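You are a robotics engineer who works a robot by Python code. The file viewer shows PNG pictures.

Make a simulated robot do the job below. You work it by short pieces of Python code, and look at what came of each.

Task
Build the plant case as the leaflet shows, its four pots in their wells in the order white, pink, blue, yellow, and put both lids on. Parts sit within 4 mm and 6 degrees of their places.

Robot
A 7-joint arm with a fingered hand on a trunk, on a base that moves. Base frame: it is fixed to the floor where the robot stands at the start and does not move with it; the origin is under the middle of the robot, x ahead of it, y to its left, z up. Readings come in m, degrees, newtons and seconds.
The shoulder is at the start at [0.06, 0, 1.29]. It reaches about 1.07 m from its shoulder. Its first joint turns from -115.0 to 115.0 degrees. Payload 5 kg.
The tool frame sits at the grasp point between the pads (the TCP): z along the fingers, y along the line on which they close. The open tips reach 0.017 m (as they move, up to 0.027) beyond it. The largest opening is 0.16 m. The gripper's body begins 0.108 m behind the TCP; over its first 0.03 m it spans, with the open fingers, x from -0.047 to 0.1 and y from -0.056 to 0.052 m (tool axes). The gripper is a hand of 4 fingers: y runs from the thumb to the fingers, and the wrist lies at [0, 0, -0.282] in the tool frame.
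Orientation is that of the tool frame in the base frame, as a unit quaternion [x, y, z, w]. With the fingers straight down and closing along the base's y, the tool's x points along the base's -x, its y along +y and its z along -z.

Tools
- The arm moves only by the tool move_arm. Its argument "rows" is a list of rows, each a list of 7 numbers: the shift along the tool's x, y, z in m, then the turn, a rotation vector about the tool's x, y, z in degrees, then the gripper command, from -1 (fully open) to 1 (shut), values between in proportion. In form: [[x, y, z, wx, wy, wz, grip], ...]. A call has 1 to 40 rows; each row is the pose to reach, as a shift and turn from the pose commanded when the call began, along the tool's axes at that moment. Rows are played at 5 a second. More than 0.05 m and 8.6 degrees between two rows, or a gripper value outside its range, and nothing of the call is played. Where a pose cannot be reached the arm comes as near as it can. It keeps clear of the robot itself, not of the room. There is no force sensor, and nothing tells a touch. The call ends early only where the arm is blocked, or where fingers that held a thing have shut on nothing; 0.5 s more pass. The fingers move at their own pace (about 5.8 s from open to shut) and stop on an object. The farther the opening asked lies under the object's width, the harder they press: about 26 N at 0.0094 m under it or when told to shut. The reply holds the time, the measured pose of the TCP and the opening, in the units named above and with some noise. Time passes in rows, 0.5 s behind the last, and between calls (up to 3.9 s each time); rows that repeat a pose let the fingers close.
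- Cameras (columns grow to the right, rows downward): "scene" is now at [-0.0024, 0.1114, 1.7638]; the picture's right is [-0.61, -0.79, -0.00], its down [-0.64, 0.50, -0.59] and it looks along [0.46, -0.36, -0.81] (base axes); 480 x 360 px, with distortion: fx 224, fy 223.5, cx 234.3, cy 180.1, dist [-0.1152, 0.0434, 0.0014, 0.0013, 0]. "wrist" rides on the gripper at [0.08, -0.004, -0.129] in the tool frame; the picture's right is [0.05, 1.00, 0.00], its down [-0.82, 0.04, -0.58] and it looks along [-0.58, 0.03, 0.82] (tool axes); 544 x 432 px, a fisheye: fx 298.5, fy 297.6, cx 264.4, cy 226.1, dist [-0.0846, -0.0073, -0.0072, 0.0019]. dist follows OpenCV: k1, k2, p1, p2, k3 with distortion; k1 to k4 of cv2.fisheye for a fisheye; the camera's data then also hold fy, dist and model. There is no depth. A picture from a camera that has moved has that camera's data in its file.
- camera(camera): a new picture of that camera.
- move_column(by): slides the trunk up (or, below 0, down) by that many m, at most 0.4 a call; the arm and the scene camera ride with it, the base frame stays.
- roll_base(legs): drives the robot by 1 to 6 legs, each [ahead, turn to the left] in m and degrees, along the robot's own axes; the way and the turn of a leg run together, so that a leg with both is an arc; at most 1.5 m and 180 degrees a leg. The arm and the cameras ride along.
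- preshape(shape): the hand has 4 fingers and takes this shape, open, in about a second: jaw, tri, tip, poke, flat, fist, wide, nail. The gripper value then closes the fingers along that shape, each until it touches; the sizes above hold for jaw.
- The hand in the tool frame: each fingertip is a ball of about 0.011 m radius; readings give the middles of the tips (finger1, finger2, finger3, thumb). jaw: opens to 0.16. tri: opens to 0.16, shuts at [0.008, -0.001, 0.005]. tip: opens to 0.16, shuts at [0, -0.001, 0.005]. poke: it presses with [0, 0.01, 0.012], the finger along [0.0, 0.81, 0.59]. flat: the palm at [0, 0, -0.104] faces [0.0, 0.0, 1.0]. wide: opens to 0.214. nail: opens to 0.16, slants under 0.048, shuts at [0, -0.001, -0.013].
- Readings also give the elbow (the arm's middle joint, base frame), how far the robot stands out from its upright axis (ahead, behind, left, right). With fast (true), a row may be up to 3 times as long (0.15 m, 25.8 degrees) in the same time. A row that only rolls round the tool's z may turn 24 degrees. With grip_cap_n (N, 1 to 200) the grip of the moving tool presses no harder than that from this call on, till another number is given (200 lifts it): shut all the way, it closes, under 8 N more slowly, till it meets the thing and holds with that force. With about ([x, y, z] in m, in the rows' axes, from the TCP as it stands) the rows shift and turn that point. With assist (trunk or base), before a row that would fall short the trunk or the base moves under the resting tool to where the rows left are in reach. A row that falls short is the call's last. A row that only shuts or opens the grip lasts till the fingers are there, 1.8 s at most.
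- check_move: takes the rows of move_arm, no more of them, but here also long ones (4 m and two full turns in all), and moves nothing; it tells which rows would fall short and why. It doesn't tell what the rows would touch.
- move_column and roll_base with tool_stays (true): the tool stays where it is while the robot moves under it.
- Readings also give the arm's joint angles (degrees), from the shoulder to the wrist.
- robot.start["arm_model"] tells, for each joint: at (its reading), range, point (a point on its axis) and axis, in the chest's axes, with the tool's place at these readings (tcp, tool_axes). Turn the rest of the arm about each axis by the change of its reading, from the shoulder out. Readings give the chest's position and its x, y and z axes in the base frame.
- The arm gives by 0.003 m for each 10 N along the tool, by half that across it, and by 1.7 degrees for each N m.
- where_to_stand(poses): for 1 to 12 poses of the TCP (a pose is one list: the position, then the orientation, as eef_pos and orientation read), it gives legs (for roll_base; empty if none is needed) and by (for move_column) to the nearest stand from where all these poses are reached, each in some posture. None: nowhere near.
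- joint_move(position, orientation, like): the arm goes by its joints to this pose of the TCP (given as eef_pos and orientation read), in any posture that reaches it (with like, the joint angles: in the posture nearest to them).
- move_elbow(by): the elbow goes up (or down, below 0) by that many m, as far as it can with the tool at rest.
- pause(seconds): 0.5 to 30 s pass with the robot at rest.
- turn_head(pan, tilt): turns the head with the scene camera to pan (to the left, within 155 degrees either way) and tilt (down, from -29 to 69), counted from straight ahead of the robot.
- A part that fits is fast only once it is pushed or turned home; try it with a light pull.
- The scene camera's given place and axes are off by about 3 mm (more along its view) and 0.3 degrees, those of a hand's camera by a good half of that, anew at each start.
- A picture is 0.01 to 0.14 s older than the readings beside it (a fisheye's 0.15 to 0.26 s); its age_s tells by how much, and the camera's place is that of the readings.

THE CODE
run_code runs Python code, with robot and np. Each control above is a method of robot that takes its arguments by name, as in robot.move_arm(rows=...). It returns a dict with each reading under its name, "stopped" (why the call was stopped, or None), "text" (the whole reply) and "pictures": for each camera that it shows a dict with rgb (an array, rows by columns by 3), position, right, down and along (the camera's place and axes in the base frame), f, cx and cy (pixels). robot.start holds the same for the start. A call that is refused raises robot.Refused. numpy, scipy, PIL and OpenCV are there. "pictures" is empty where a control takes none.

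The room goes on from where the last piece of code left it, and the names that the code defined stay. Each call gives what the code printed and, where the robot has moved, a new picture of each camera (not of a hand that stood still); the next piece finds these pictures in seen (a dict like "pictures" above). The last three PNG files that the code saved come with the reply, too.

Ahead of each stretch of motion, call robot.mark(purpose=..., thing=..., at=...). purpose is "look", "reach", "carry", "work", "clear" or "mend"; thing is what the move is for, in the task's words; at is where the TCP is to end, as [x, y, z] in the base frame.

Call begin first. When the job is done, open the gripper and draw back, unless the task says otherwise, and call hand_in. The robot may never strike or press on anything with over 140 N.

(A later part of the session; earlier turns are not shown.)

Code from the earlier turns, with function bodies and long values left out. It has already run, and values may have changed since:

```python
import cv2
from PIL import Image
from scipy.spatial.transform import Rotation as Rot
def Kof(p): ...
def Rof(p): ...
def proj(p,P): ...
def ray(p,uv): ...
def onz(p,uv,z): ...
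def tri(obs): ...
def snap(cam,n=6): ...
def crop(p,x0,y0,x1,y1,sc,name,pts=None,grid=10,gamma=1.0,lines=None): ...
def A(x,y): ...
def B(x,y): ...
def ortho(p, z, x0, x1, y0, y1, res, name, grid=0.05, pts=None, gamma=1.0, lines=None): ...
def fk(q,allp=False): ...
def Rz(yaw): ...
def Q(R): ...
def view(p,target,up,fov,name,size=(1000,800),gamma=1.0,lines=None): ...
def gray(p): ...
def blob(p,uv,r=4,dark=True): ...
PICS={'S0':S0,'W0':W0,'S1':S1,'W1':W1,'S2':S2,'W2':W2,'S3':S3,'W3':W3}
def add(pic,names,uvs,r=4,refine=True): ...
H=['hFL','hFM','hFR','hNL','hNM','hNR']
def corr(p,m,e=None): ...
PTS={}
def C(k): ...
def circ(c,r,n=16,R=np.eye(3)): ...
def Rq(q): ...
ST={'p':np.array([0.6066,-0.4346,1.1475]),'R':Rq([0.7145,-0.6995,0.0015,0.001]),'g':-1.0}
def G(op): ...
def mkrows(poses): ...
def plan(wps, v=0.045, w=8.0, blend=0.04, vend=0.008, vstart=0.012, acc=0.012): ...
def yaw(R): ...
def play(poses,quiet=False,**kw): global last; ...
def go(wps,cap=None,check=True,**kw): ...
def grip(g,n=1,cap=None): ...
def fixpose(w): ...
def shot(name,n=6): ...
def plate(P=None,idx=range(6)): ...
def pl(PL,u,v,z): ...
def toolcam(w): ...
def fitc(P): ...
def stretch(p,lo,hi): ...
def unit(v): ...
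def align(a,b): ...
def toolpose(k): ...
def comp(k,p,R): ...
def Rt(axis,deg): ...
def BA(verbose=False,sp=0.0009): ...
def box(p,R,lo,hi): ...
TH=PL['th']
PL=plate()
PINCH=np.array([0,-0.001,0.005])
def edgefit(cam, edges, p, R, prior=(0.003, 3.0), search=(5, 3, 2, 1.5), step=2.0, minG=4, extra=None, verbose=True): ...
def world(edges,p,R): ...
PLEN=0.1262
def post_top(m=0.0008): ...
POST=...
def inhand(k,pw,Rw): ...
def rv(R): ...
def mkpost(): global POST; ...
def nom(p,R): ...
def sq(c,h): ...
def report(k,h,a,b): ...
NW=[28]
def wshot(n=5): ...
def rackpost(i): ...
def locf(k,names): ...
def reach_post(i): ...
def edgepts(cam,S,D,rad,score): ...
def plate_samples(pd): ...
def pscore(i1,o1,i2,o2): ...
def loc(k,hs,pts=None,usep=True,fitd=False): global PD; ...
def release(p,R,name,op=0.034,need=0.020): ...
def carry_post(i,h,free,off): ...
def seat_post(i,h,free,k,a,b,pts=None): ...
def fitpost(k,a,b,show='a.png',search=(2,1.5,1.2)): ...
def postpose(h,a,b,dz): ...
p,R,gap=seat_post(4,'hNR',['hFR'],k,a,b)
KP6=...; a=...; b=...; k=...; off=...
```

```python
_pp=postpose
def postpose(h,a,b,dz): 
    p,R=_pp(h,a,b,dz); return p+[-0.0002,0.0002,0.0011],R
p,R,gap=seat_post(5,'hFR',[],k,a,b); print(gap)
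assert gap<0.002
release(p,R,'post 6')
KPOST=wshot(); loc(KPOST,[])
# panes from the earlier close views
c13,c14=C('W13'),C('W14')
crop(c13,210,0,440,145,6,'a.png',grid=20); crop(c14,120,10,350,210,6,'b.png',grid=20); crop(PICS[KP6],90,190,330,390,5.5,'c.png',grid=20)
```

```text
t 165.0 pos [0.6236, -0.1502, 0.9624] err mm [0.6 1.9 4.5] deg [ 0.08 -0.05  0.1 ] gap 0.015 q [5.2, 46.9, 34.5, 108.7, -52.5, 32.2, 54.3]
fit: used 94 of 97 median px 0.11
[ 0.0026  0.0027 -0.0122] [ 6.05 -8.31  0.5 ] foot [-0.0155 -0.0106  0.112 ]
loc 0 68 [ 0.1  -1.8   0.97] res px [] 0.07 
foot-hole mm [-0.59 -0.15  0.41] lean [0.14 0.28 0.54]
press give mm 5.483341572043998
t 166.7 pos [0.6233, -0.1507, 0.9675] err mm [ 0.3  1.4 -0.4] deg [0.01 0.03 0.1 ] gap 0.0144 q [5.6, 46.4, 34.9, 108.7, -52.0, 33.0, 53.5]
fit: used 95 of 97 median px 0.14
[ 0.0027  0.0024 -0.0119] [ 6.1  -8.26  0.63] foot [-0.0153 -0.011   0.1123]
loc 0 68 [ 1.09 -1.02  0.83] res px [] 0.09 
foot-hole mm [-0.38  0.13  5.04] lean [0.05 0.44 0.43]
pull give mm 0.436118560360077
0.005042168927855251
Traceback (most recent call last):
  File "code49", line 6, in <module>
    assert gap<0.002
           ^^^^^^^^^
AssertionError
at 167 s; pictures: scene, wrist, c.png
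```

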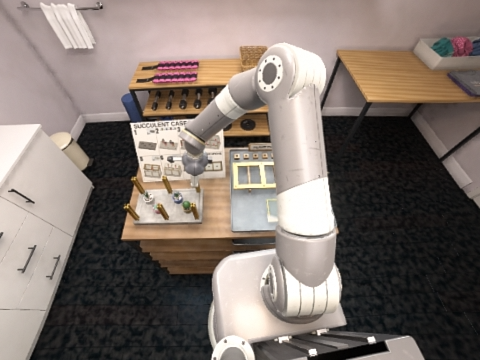

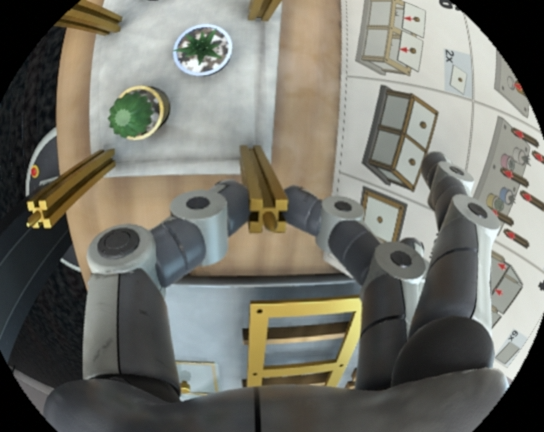

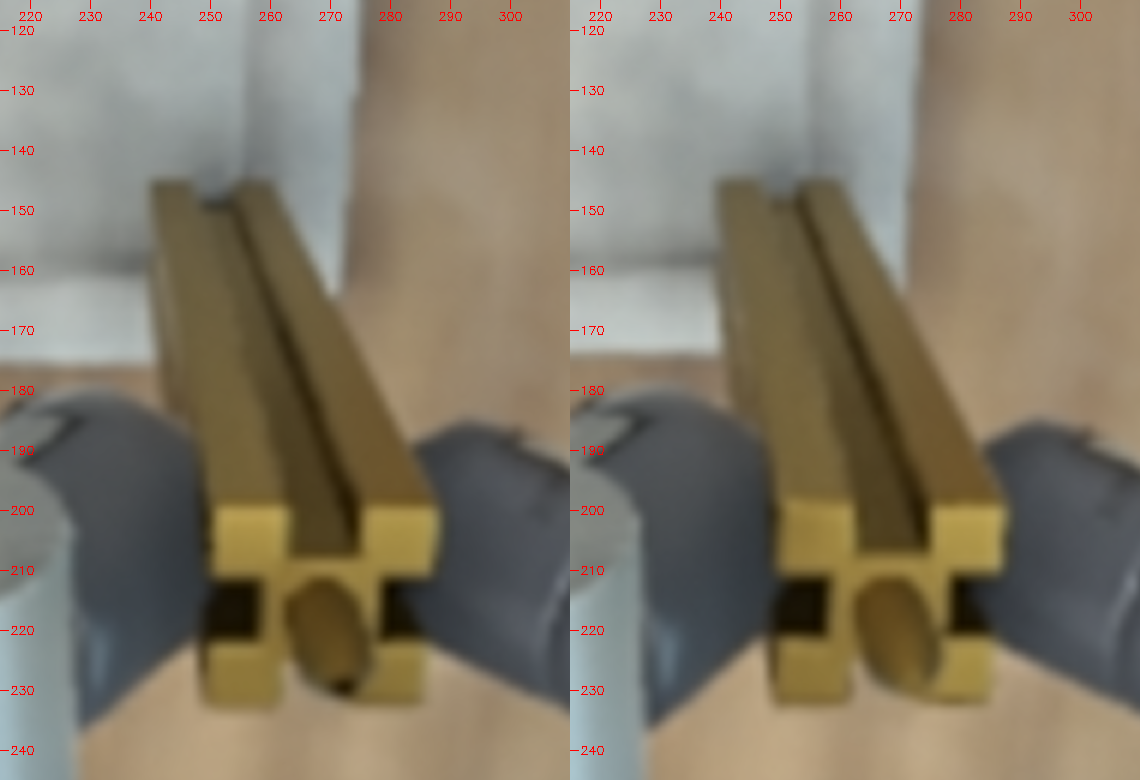

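```python
robot.mark(purpose='mend',thing='post 6',at=list(p+[0,0,0.022]))
go([(p+[0,0,0.022],R)],v=0.008,vstart=0.004,vend=0.003)
k=wshot(); a,b=fitpost(k,[0.0027,0.0024,-0.0119],Rot.from_rotvec(np.radians([6.0,-8.26,0.5])).as_matrix()); loc(k,[]); report(k,'hFR',a,b)
def postpose(h,a,b,dz): 
    p,R=_pp(h,a,b,dz); return p+[-0.0001,0,-0.0003],R
p,R,gap=seat_post(5,'hFR',[],k,a,b); print(gap)
```

```text
t 168.5 pos [0.6243, -0.1521, 0.9868] err mm [ 1.3  0.  -0.1] deg [-0.08 -0.05  0.09] gap 0.0144 q [6.9, 44.3, 36.7, 109.1, -50.5, 35.0, 51.3]
fit: used 91 of 97 median px 0.17
[ 0.0037  0.0021 -0.0133] [ 5.4  -8.19  0.86] foot [-0.0142 -0.0099  0.111 ]
loc 0 65 [ 0.72 -0.11  0.83] res px [] 0.08 
foot-hole mm [ 1.56  0.67 25.85] lean [ 0.11 -0.35  0.16]
t 170.3 pos [0.6249, -0.1513, 0.9618] err mm [3.2 1.2 8. ] deg [ 0.35 -0.57  0.25] gap 0.0153 q [5.5, 47.0, 34.8, 108.9, -53.4, 32.0, 55.0]
fit: used 96 of 99 median px 0.21
[ 0.0039  0.003  -0.0149] [ 6.39 -8.77  0.21] foot [-0.0153 -0.011   0.1091]
loc 0 66 [-1.14 -0.65  0.06] res px [] 0.08 
foot-hole mm [-0.91  0.05  1.75] lean [-0.2   0.46  0.93]
press give mm 8.09573882276926
t 171.3 pos [0.6238, -0.1507, 0.9635] err mm [ 2.1  1.8 -0.3] deg [ 0.12 -0.16  0.27] gap 0.0147 q [5.7, 46.7, 35.1, 108.9, -52.9, 32.6, 54.4]
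fit: used 96 of 99 median px 0.17
[ 0.0026  0.0027 -0.0119] [ 6.03 -8.24  0.35] foot [-0.0154 -0.0106  0.1123]
loc 0 69 [ 0.06 -1.33 -0.29] res px [] 0.08 
foot-hole mm [-0.7  -0.17 -0.04] lean [0.11 0.42 0.67]
pull give mm -0.5322818196842327
-4.491792963023933e-05
at 171 s; pictures: scene, wrist, a.png, c.png
```

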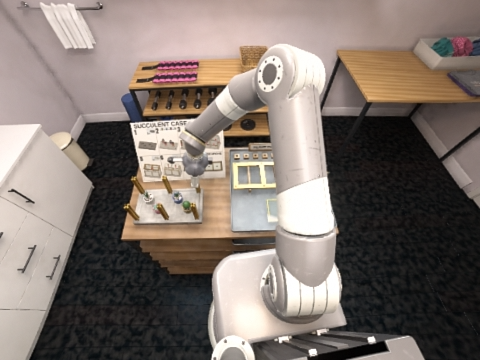

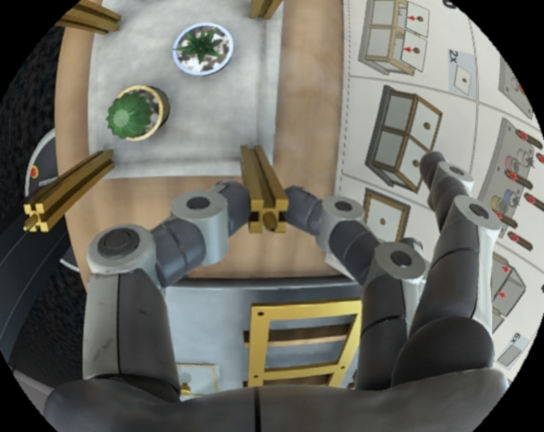

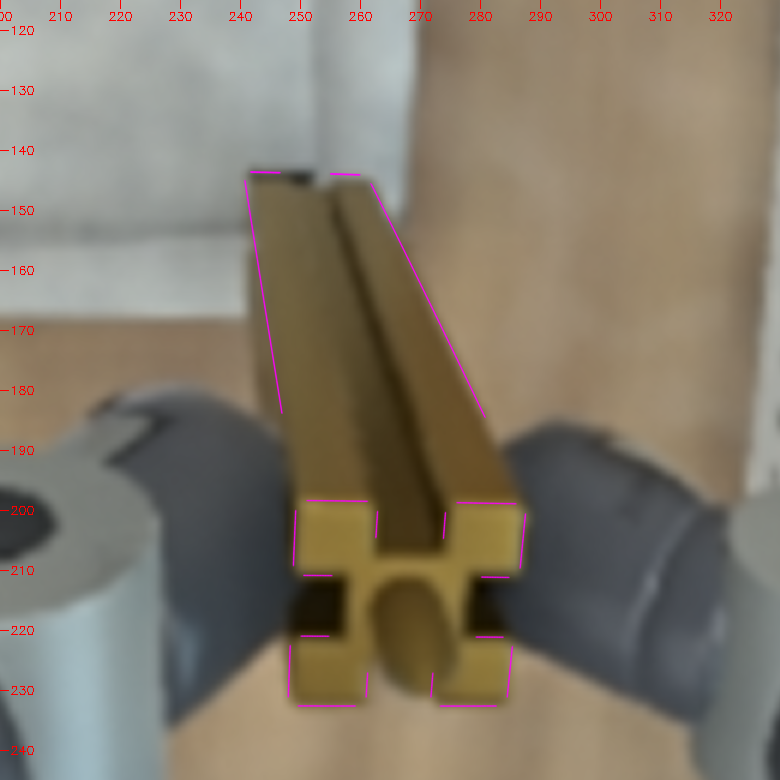

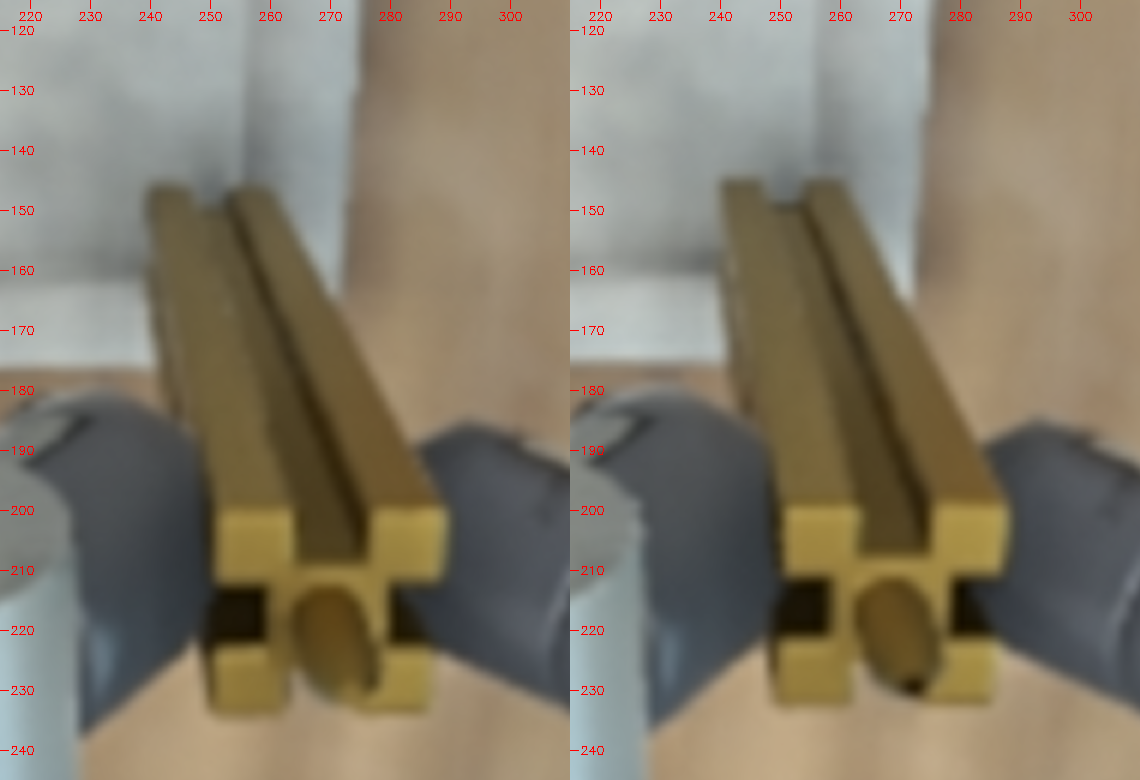

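```python
k0='W%d'%NW[0]
play([(ST['p']+[0,0,0.0015],ST['R'],1)])
k=wshot(); loc(k,[]); report(k,'hFR',*fitpost(k,a,b,None)); print((toolpose(k)[0]-ST['p'])*1000)
def shift(k0,k1,x0,y0,x1,y1):
    g0=gray(PICS[k0])[y0:y1,x0:x1]; g1=gray(PICS[k1])[y0:y1,x0:x1]; M=np.eye(2,3,dtype=np.float32)
    cv2.findTransformECC(g0,g1,M,cv2.MOTION_TRANSLATION,(3,100,1e-5),None,1); return M[:,2]
print('near post top moved px',shift(k0,k,20,195,60,235))
c=C(k0); Pq=PTS['hNR']+[0,0,PLEN]; print('a rise of 1.5 mm would give',proj(c,Pq-[0,0,0.0015])-proj(c,Pq))
```

```text
t 171.7 pos [0.624, -0.1506, 0.9639] err mm [ 2.3  1.9 -1.4] deg [-0.04 -0.3   0.09] gap 0.0142 q [5.7, 46.7, 35.1, 108.9, -52.8, 32.8, 54.3]
loc 0 69 [-0.36 -1.4  -0.36] res px [] 0.1 
fit: used 95 of 99 median px 0.14
[ 0.0026  0.0027 -0.0119] [ 6.01 -8.21  0.55] foot [-0.0153 -0.0105  0.1123]
foot-hole mm [-0.79 -0.23  0.24] lean [0.04 0.4  0.43]
[ 1.9949  0.4281 -1.7238]
near post top moved px [ 0.0461 -0.5639]
a rise of 1.5 mm would give [[ 1.1489 -1.1188]]
at 172 s; pictures: scene, wrist
```

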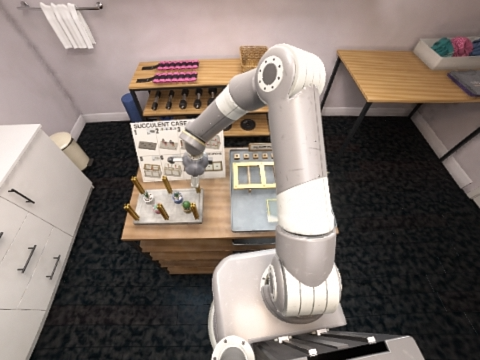

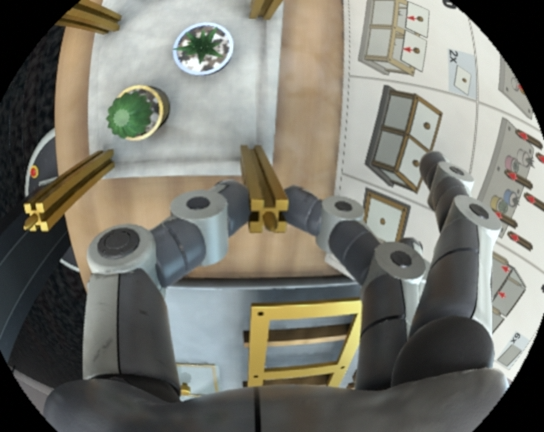

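```python
release(ST['p']*[1,1,0]+[0.0005,0,0.9632],R,'post 6')
KPOST=wshot(); loc(KPOST,[])
c13,c14=C('W13'),C('W14')
crop(c13,210,0,440,145,6,'a.png',grid=20); crop(c14,120,10,350,210,6,'b.png',grid=20); crop(PICS[KP6],90,190,330,390,5.5,'c.png',grid=20)
```

```text
t 173.4 pos [0.6243, -0.1527, 0.9629] err mm [ 2.1 -0.2 -0.3] deg [ 0.12 -0.32  0.26] gap 0.0346 q [5.7, 46.8, 34.9, 108.8, -52.9, 32.5, 54.3]
loc 0 69 [-0.01 -0.23  1.06] res px [] 0.09
at 173 s; pictures: scene, wrist, a.png, b.png, c.png
```

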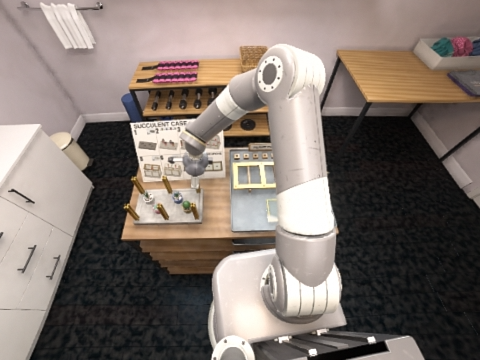

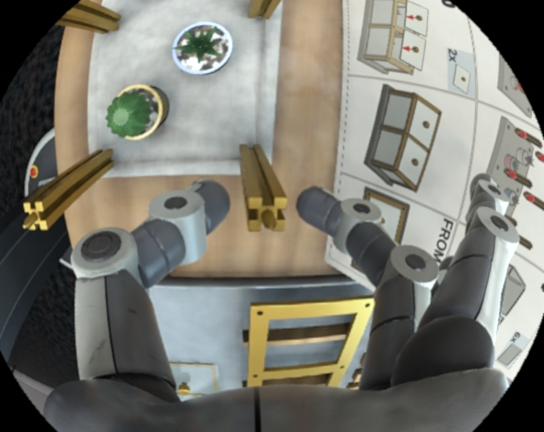

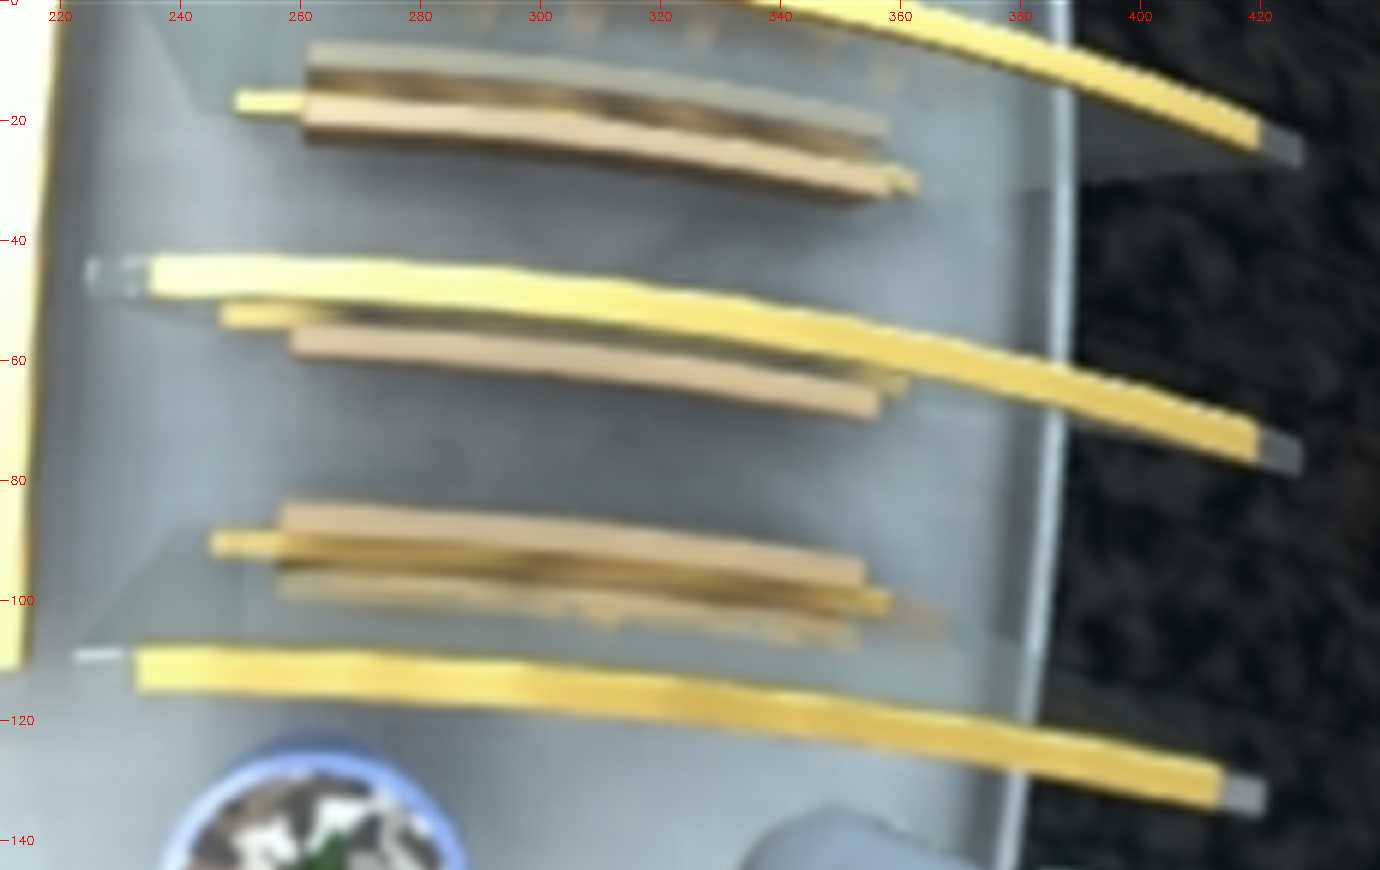

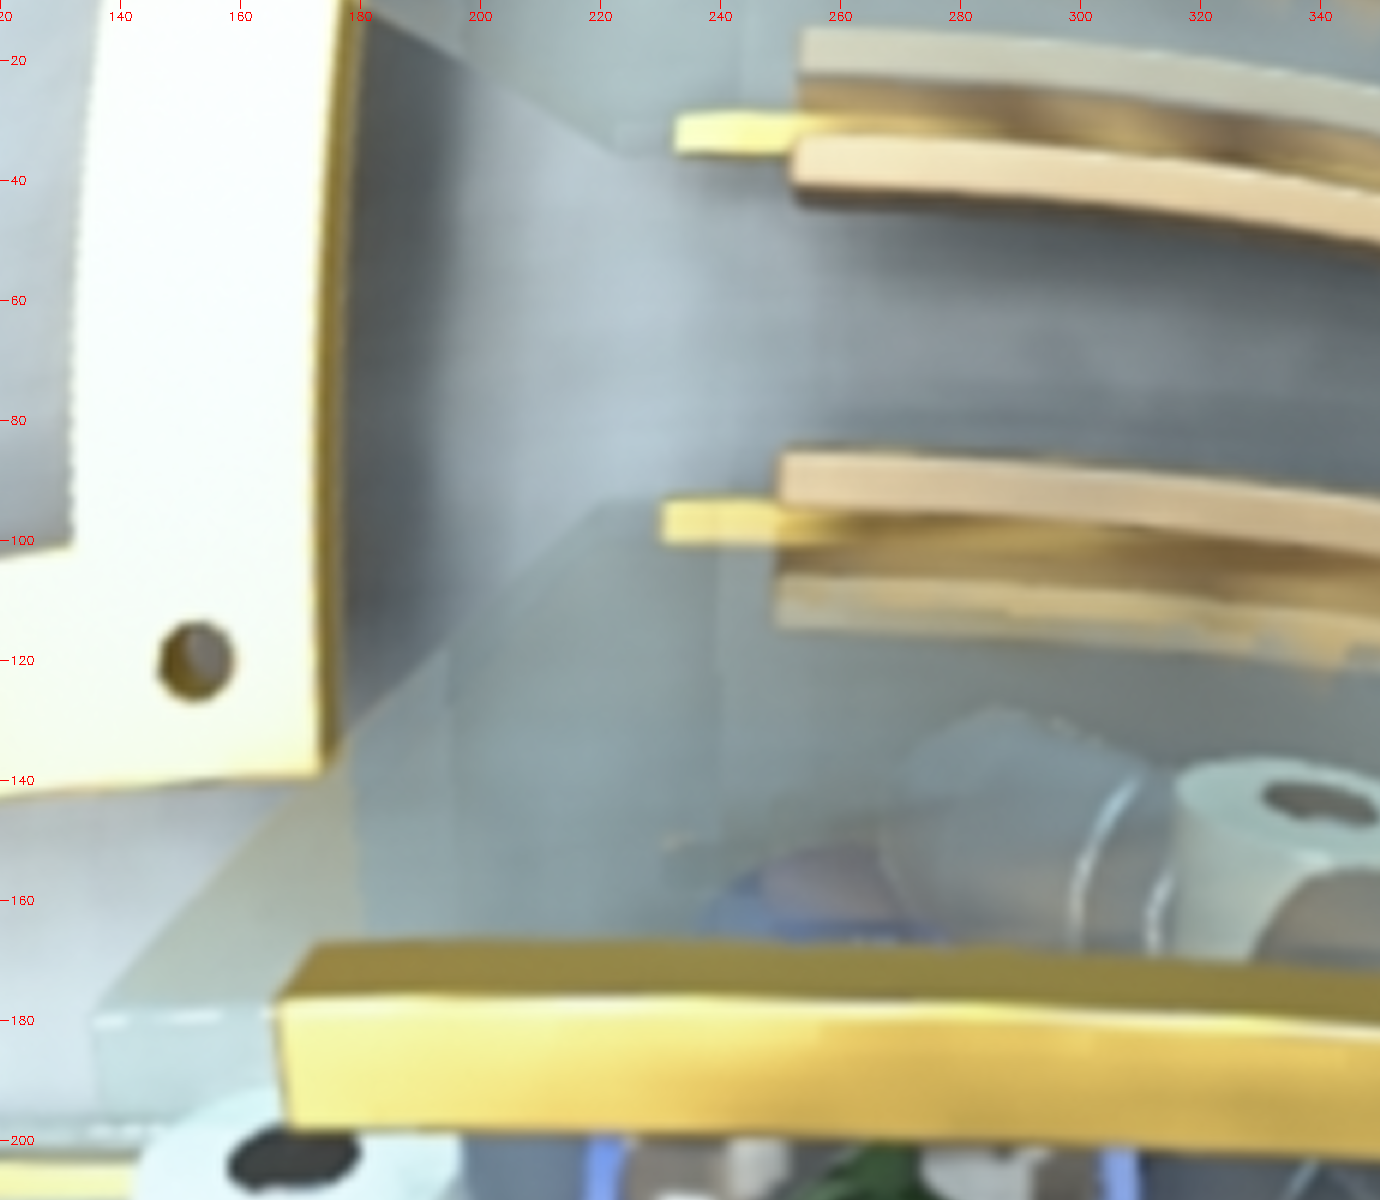

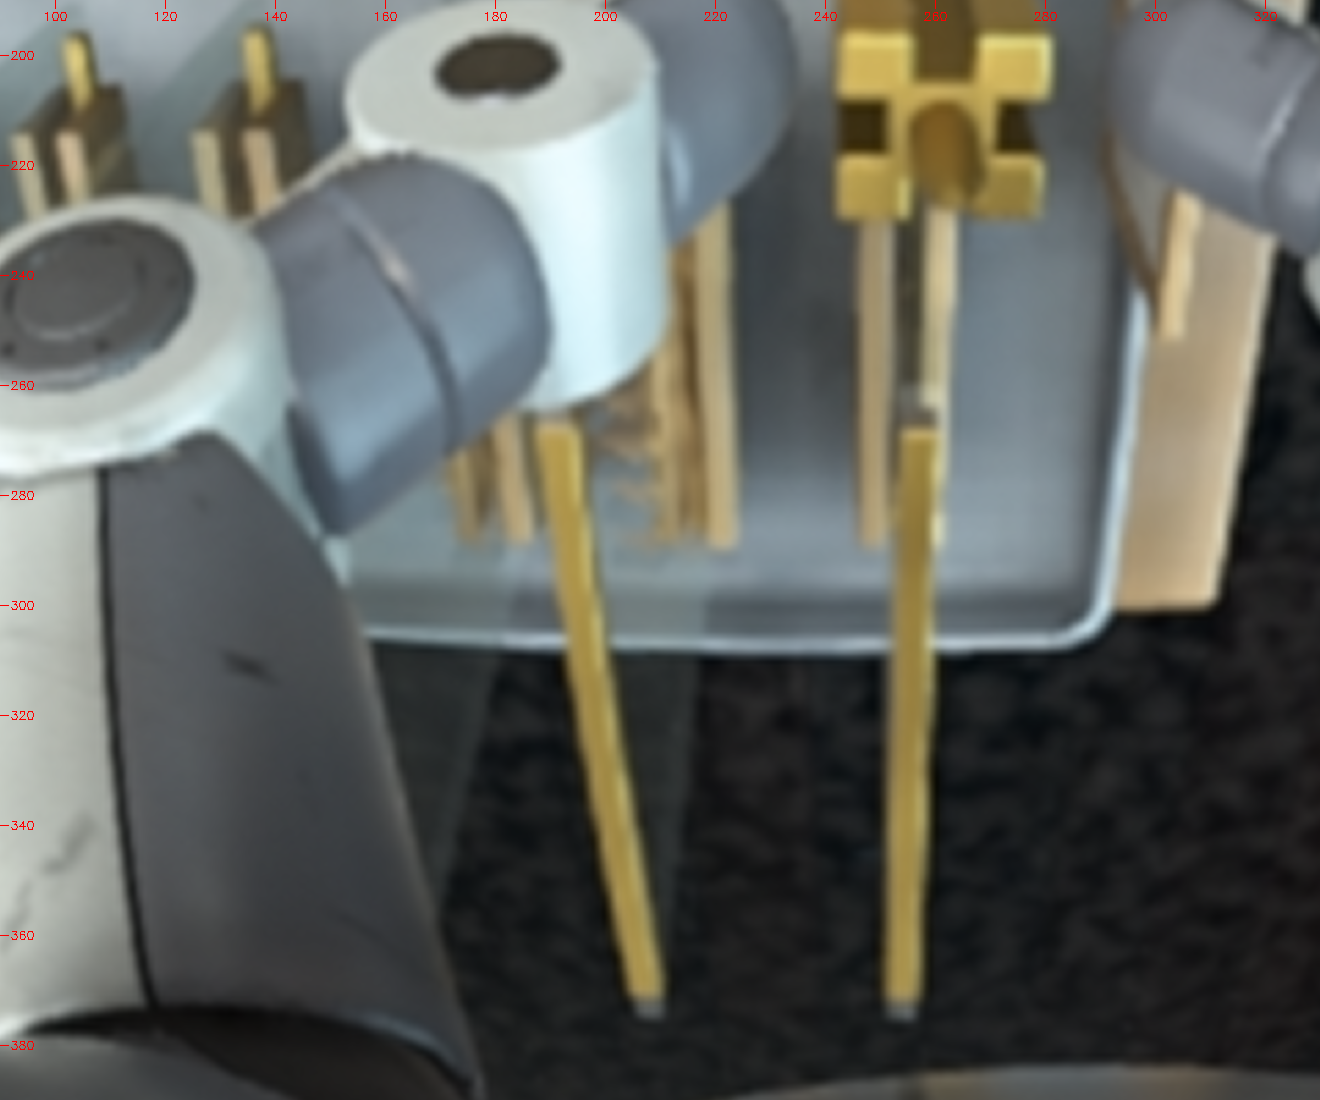

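```python
t1=tri([(c13,(232.5,108)),(c14,(165.8,176.5))]); t2=tri([(c13,(232.8,115.2)),(c14,(168.3,198.3))]); print(t1,t2)
zt=(t1[0][2]+t2[0][2])/2
print('strip bottom',tri([(c13,(245,90.6)),(c14,(230.2,97))]),tri([(c13,(246.7,52.6)),(c14,(232.5,32.3))]))
for L_ in ([(222.5,111.8),(232.6,111.6),(413.5,131.2),(421,132.7)],[(224.3,46.3),(235,46),(419.8,73.6),(427,76.2)]):
    X=onz(c13,L_,zt); print(X,np.linalg.norm(X[3]-X[0]),np.linalg.norm(X[2]-X[1]),X.mean(0))
print('third',onz(c13,[(419.8,22.3),(427,25)],zt))
X=onz(c13,[(245,90.6),(358.3,100.3),(246.7,52.6),(361.3,64),(249,17),(362.8,30.5)],0.827); print(X,np.linalg.norm(X[1]-X[0]))
print('thick',onz(c14,[(165.8,176.5),(168.3,198.3),(135.3,179.5),(137,199)],zt))
locf(KP6,['fFR','fNR','fFM']); cp=C(KP6)
X=onz(cp,[(257,267.7),(253.8,371.8),(191.6,266.8),(207.5,371.3)],zt); print(X,np.linalg.norm(X[1]-X[0]),(X[0]+X[1])/2,(X[2]+X[3])/2)
print('rail',tri([(c13,(256.3,86)),(c14,(250,89.5)),(cp,(102.7,214))]), tri([(c13,(245,90.6)),(c14,(230.2,97)),(cp,(103.6,197))]))
```

```text
(array([ 0.6044, -0.6347,  0.9519]), [array([0.3, 0.3]), array([-1. , -0.9])]) (array([ 0.6002, -0.6345,  0.9522]), [array([0.2, 0.1]), array([-0.5, -0.4])])
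strip bottom (array([ 0.6069, -0.6346,  0.8314]), [array([-0., -0.]), array([0., 0.])]) (array([ 0.6465, -0.6381,  0.8332]), [array([ 0.1, -0. ]), array([-0.1,  0.1])])
[[ 0.6027 -0.6287  0.9521]
 [ 0.6024 -0.6345  0.9521]
 [ 0.5928 -0.746   0.9521]
 [ 0.5923 -0.7521  0.9521]] 0.1237750797645982 0.11194589464772707 [ 0.5976 -0.6903  0.9521]
[[ 0.6426 -0.6319  0.9521]
 [ 0.6422 -0.6378  0.9521]
 [ 0.6327 -0.7497  0.9521]
 [ 0.6321 -0.7555  0.9521]] 0.12407176999957002 0.11228841863561939 [ 0.6374 -0.6937  0.9521]
third [[ 0.6722 -0.7531  0.9521]
 [ 0.672  -0.759   0.9521]]
[[ 0.6066 -0.6343  0.827 ]
 [ 0.5974 -0.7474  0.827 ]
 [ 0.6469 -0.6377  0.827 ]
 [ 0.6379 -0.7511  0.827 ]
 [ 0.6876 -0.6415  0.827 ]
 [ 0.6779 -0.7547  0.827 ]] 0.1135026732721807
thick [[ 0.6042 -0.6349  0.9521]
 [ 0.6001 -0.6346  0.9521]
 [ 0.6043 -0.6288  0.9521]
 [ 0.6005 -0.6283  0.9521]]
loc 3 0 [ 0.47 -1.22  1.12] res px [ 0.08  0.1  -0.05 -0.11 -0.05 -0.  ]  
[[ 0.8018 -0.6512  0.9521]
 [ 0.7918 -0.7631  0.9521]
 [ 0.7627 -0.6474  0.9521]
 [ 0.7522 -0.7596  0.9521]] 0.11226886489375965 [ 0.7968 -0.7071  0.9521] [ 0.7575 -0.7035  0.9521]
rail (array([ 0.6154, -0.6522,  0.8104]), [array([ 6.9, -5.2]), array([11.1, -9.8]), array([-10.8,  -9.8])]) (array([ 0.6101, -0.6385,  0.7906]), [array([ 5.7, -5.3]), array([11.2, -9.7]), array([-10.9,  -9. ])])
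at 173 s; pictures: none, as the robot has not moved
```

```python
def onx(c,uv,x):
    r=ray(c,uv); t=(x-c['position'][0])/r[:,0]; return c['position']+r*t[:,None]
for kk in ['W22','W24']:
    tc=toolcam(PICS[kk]); uv=[blob(PICS[kk],u,13) for u in ([(353,208),(410,261),(182,204)] if kk=='W22' else [(342,206),(400,258),(196,202)])]
    J=onx(tc,uv,0.0125); tp=np.array(PICS[kk]['tips']); print(uv,J,tp[1],np.degrees(np.arctan2(J[0,1]-tp[1,1],tp[1,2]-J[0,2])))
def ball(c,P,r):
    a=unit(P-c['position']); e1=unit(np.cross(a,[1,0,0])); return circ(P,r,16,np.c_[e1,np.cross(a,e1),a])
Rx=np.array([[0,0,1],[1,0,0],[0,1,0.]])
L=circ(J[0],0.0115,20,Rx)+circ(J[0]*[-1,1,1],0.0115,20,Rx)+ball(tc,tp[1],0.0105)+circ(J[1],0.0125,20,Rx)
crop(tc,260,160,440,310,7,'a.png',lines=L)
```

```text
[array([355.3953, 195.9254]), array([409.4096, 259.8146]), array([181.9703, 202.4087])] [[ 0.0125  0.0457 -0.0048]
 [ 0.0125  0.0565 -0.0529]
 [ 0.0125 -0.0366 -0.0181]] [-0.0004  0.0238  0.0063] 63.10983598339423
[array([344.0891, 195.0295]), array([399.3597, 257.7482]), array([196.4677, 202.5838])] [[ 0.0125  0.0397 -0.0047]
 [ 0.0125  0.0522 -0.0516]
 [ 0.0125 -0.0299 -0.018 ]] [-0.0004  0.0161  0.0067] 64.1187297136315
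at 173 s; pictures: a.png
```

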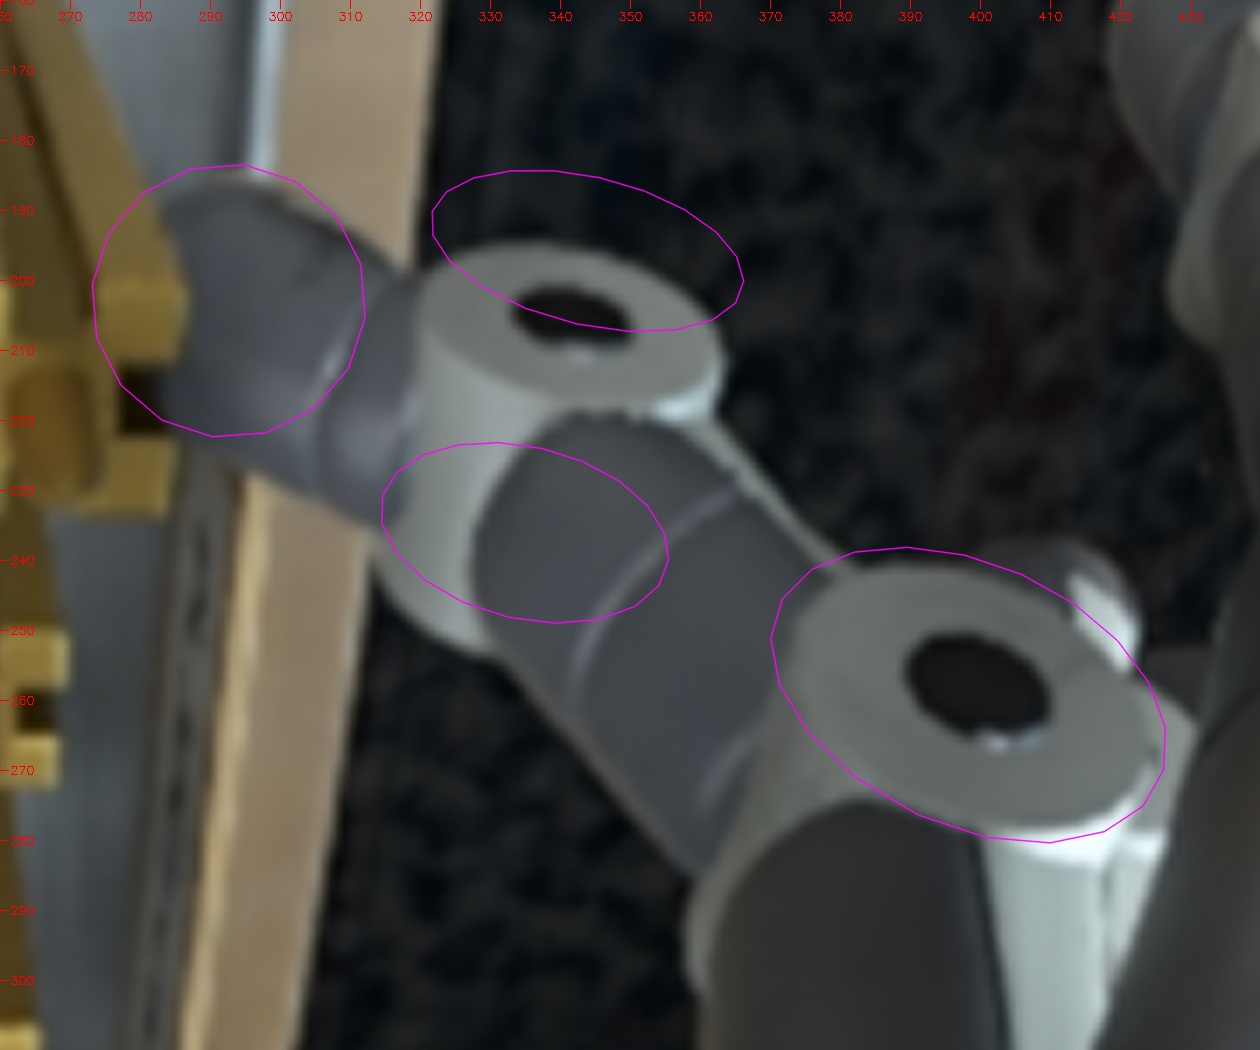

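```python
print(onx(toolcam(PICS['W24']),[(342,205.5)],0.0115))
ZT=PL['z']+PLEN+0.0007
def posttop(k,h,ps=90):
    p0=PTS[h]*[1,1,0]+[0,0,ZT]; p1,R_=edgefit(C(k),post_top(),p0,Rz(ps+PL['th']),prior=([0.002,0.002,0.00001],[0.01,0.01,1.0]),search=(3,2,1.5),step=1.0,verbose=False); return p1,R_,(p1-p0)*1000
for kk,h in [(KPOST,'hFR'),(KPOST,'hNR'),('W29','hNL')]:
    loc(kk,[] if kk==KPOST else ['hFL','hNM','hNR','hFR']); print(h,posttop(kk,h)[2])
U=np.array([np.cos(np.radians(TH)),np.sin(np.radians(TH)),0]); V=np.array([-U[1],U[0],0])
def rackpane(i): return np.array([0.5976,-0.6903,0.9521])+i*np.array([0.03988,-0.00336,0])
R2=Rz(85.0)@Rt('x',-6)
go([(ST['p']+[0,0,0.05],ST['R']),(ST['p']+[-0.02,-0.07,0.08],None)],blend=0.02)
robot.mark(purpose='reach',thing='pane 1',at=list(rackpane(0)-[0,0,0.003]))
r=robot.preshape(shape='jaw'); ST['g']=-1; print(r['fingertips'])
pg,Rg=nom(rackpane(0)-[0,0,0.008]-R2@PINCH,R2)
go([(pg+[0,0.02,0.07],Rg,G(0.012)),(pg+[0,0,0.028],Rg)],blend=0.04,v=0.03,acc=0.005,vend=0.004)
k=wshot(); print(last['fingertips']); crop(C(k),130,20,400,340,4,'a.png',grid=20)
```

```text
[[ 0.0115  0.0367 -0.0134]]
loc 0 69 [-0.01 -0.23  1.06] res px [] 0.09 
hFR [-0.1896 -0.1393  0.0006]
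loc 0 69 [-0.01 -0.23  1.06] res px [] 0.09 
hNR [ 0.6172 -0.1931  0.0002]
loc 4 130 [ 0.6  -1.01  0.13] res px [-0.03 -0.    0.02 -0.08 -0.27 -0.04  0.11 -0.09] 0.08 
hNL [ 0.4427  0.2011 -0.0001]
t 174.9 pos [0.6019, -0.2235, 1.0425] err mm [-0.3 -1.  -0.7] deg [ 0.28 -0.16  0.27] gap 0.0347 q [22.1, 35.4, 45.1, 117.4, -45.5, 37.6, 40.9]
[[0.0306, 0.0908, 0.006], [-0.0007, 0.0887, 0.0073], [-0.03, 0.0922, 0.0065], [0.0001, -0.0882, 0.0061]]
t 180.3 pos [0.5986, -0.6901, 0.9774] err mm [ 1.6  0.4 -0.3] deg [ 0.14  0.07 -0.2 ] gap 0.0134 q [61.9, 46.6, 35.7, 105.2, -51.0, 41.1, -7.5]
[[0.03, 0.0165, 0.0065], [-0.0008, 0.0155, 0.0059], [-0.0302, 0.0168, 0.0058], [0.0004, -0.0188, 0.0046]]
at 180 s; pictures: scene, wrist, a.png
```

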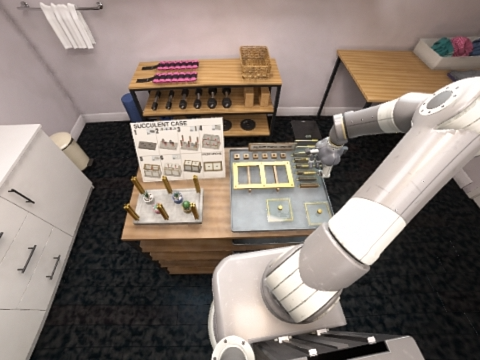

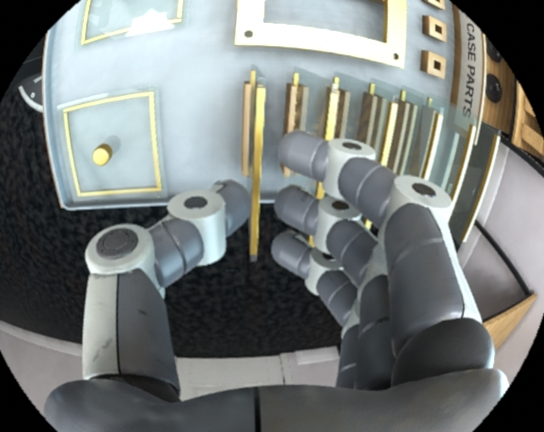

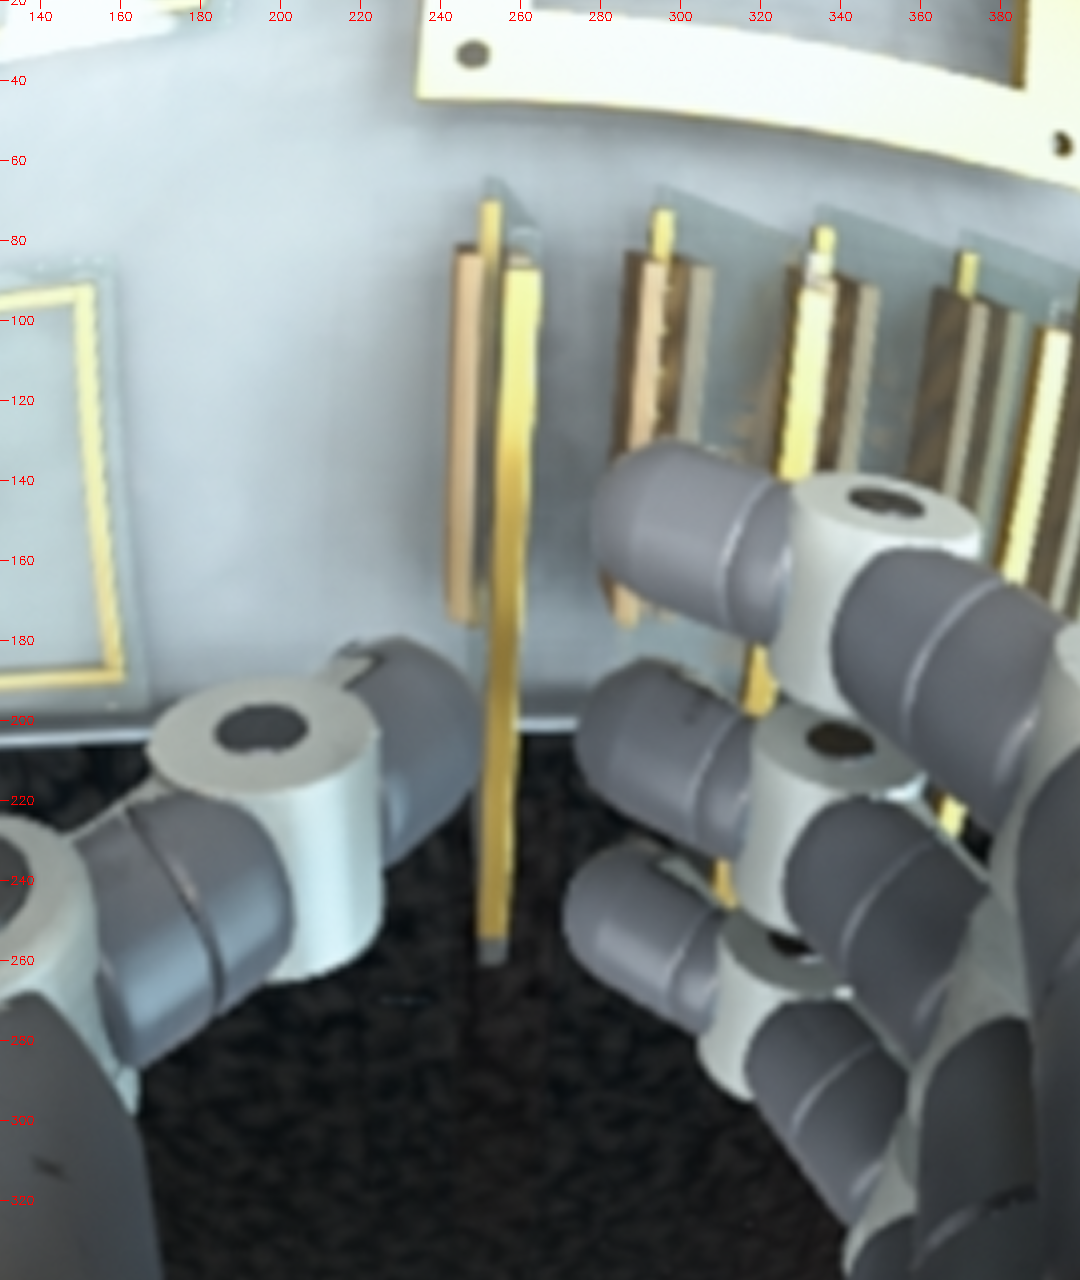

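```python
PH=0.126; ht=0.00205; SL=0.056
def pane_edges(top=(-0.054,0.054),bot=(0.0,0.054),skip=[]):
    E=[]; segs=[top]
    for s0,s1 in skip: segs=[q for a_,b_ in segs for q in ([(a_,min(b_,s0)),(max(a_,s1),b_)]) if q[1]>q[0]]
    for a_,b_ in segs: E+=[([a_,ht,0],[b_,ht,0]),([a_,-ht,0.004],[b_,-ht,0.004])]
    E+=[([SL,-0.0012,0.001],[SL,0.0012,0.001]),([-SL,-0.0012,0],[-SL,0.0012,0])]*5
    if bot: E+=[([bot[0],ht,PH-0.004],[bot[1],ht,PH-0.004]),([bot[0],-ht,PH],[bot[1],-ht,PH])]+[([SL,-0.001,PH-0.003],[SL,0.001,PH-0.003])]*5
    return E
locf(k,['fNR','fFR']); c=C(k)
E=pane_edges(bot=(0.046,0.054))
p1,Rp1=edgefit(c,E,rackpane(0),Rz(85)@Rt('x',-1.5),prior=([0.002,0.002,0.002],2),search=(3,2,1.5)); print(p1,rv(Rz(85).T@Rp1),(p1-rackpane(0))*1000)
print('second',onz(c,[(334.5,90)],p1[2])-SL*V-rackpane(1),'third',onz(c,[(394,102.3)],p1[2])-SL*V-rackpane(2))
print(tri([(c13,(245,90.6)),(c14,(230.2,97)),(c,(252.8,70))]),tri([(c13,(246.7,52.6)),(c14,(232.5,32.3)),(c,(296.3,72))]))
print('rail top',tri([(c13,(256.3,86)),(c14,(250,89.5)),(c,(259,84.3))]),tri([(c14,(252,36.7)),(c,(293.3,85.5))]))
crop(c,225,55,305,270,6,'a.png',lines=world(E,p1,Rp1),grid=20)
```

```text
loc 2 0 [-0.45 -1.51 -0.08] res px [-0.   -0.01 -0.01  0.03]  
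fit: used 195 of 195 median px 0.28
[ 0.5974 -0.6902  0.9504] [-2.12 -0.15  0.34] [-0.2335  0.1314 -1.6661]
second [[ 0.0002  0.0019 -0.0017]] third [[-0.0004  0.0003 -0.0017]]
(array([ 0.6068, -0.6345,  0.8306]), [array([-0., -0.]), array([0., 0.]), array([-0.,  0.])]) (array([ 0.6468, -0.6379,  0.831 ]), [array([-0. , -0.1]), array([-0.1,  0.1]), array([-0.1,  0.1])])
rail top (array([ 0.6112, -0.6464,  0.8467]), [array([0.6, 0.5]), array([0.1, 0.3]), array([ 0.8, -0.7])]) (array([ 0.6404, -0.649 ,  0.8483]), [array([0.2, 0.3]), array([ 0.2, -0.1])])
at 180 s; pictures: a.png
```

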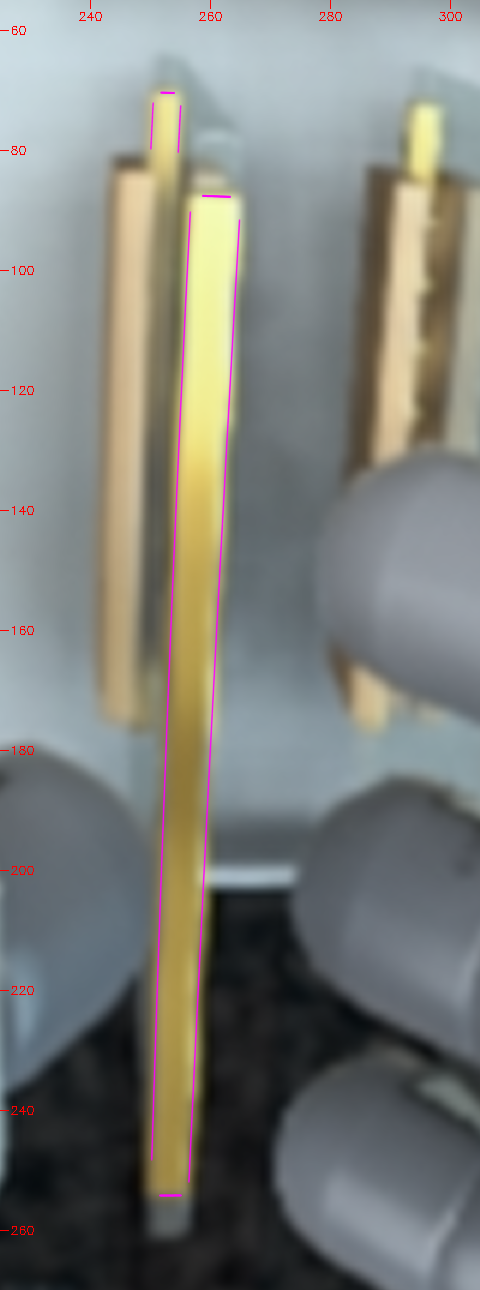

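```python
ht=0.00225
pg,Rg=comp(k,p1+[0.0003,0,-0.0075]-R2@PINCH,R2@Rt('z',0.3))
go([(pg-0.003*U+[0,0,0.018],Rg),(pg-0.003*U,Rg)],blend=0.004,v=0.01,vstart=0.005,vend=0.003,acc=0.004)
ka=wshot(); print(last['fingertips'])
r=play([(pg-0.0015*U,Rg,1),(pg,Rg,1),(pg,Rg,1),(pg,Rg,1)],grip_cap_n=18); print(r['fingertips'])
kb=wshot()
Image.fromarray(np.hstack([crop(PICS[x],200,50,400,330,3.5,None,grid=20) for x in(ka,kb)])).save('a.png')
```

```text
t 181.4 pos [0.5956, -0.6879, 0.9462] err mm [ 1.6  0.9 -2.1] deg [-0.08  0.13 -0.18] gap 0.0134 q [60.8, 49.6, 33.8, 105.5, -53.8, 37.7, -3.6]
[[0.03, 0.0165, 0.0065], [-0.0008, 0.0155, 0.0059], [-0.0302, 0.0168, 0.0058], [0.0004, -0.0188, 0.0046]]
t 182.7 pos [0.5989, -0.6904, 0.9465] err mm [ 1.9 -1.3 -1.8] deg [-0.08  0.13 -0.18] gap 0.002 q [60.5, 49.9, 33.9, 104.8, -53.7, 38.2, -4.0]
[[0.0287, 0.0096, 0.006], [-0.0002, 0.0086, 0.006], [-0.0306, 0.0096, 0.0062], [-0.0002, -0.0136, 0.0037]]
at 183 s; pictures: scene, wrist, a.png
```

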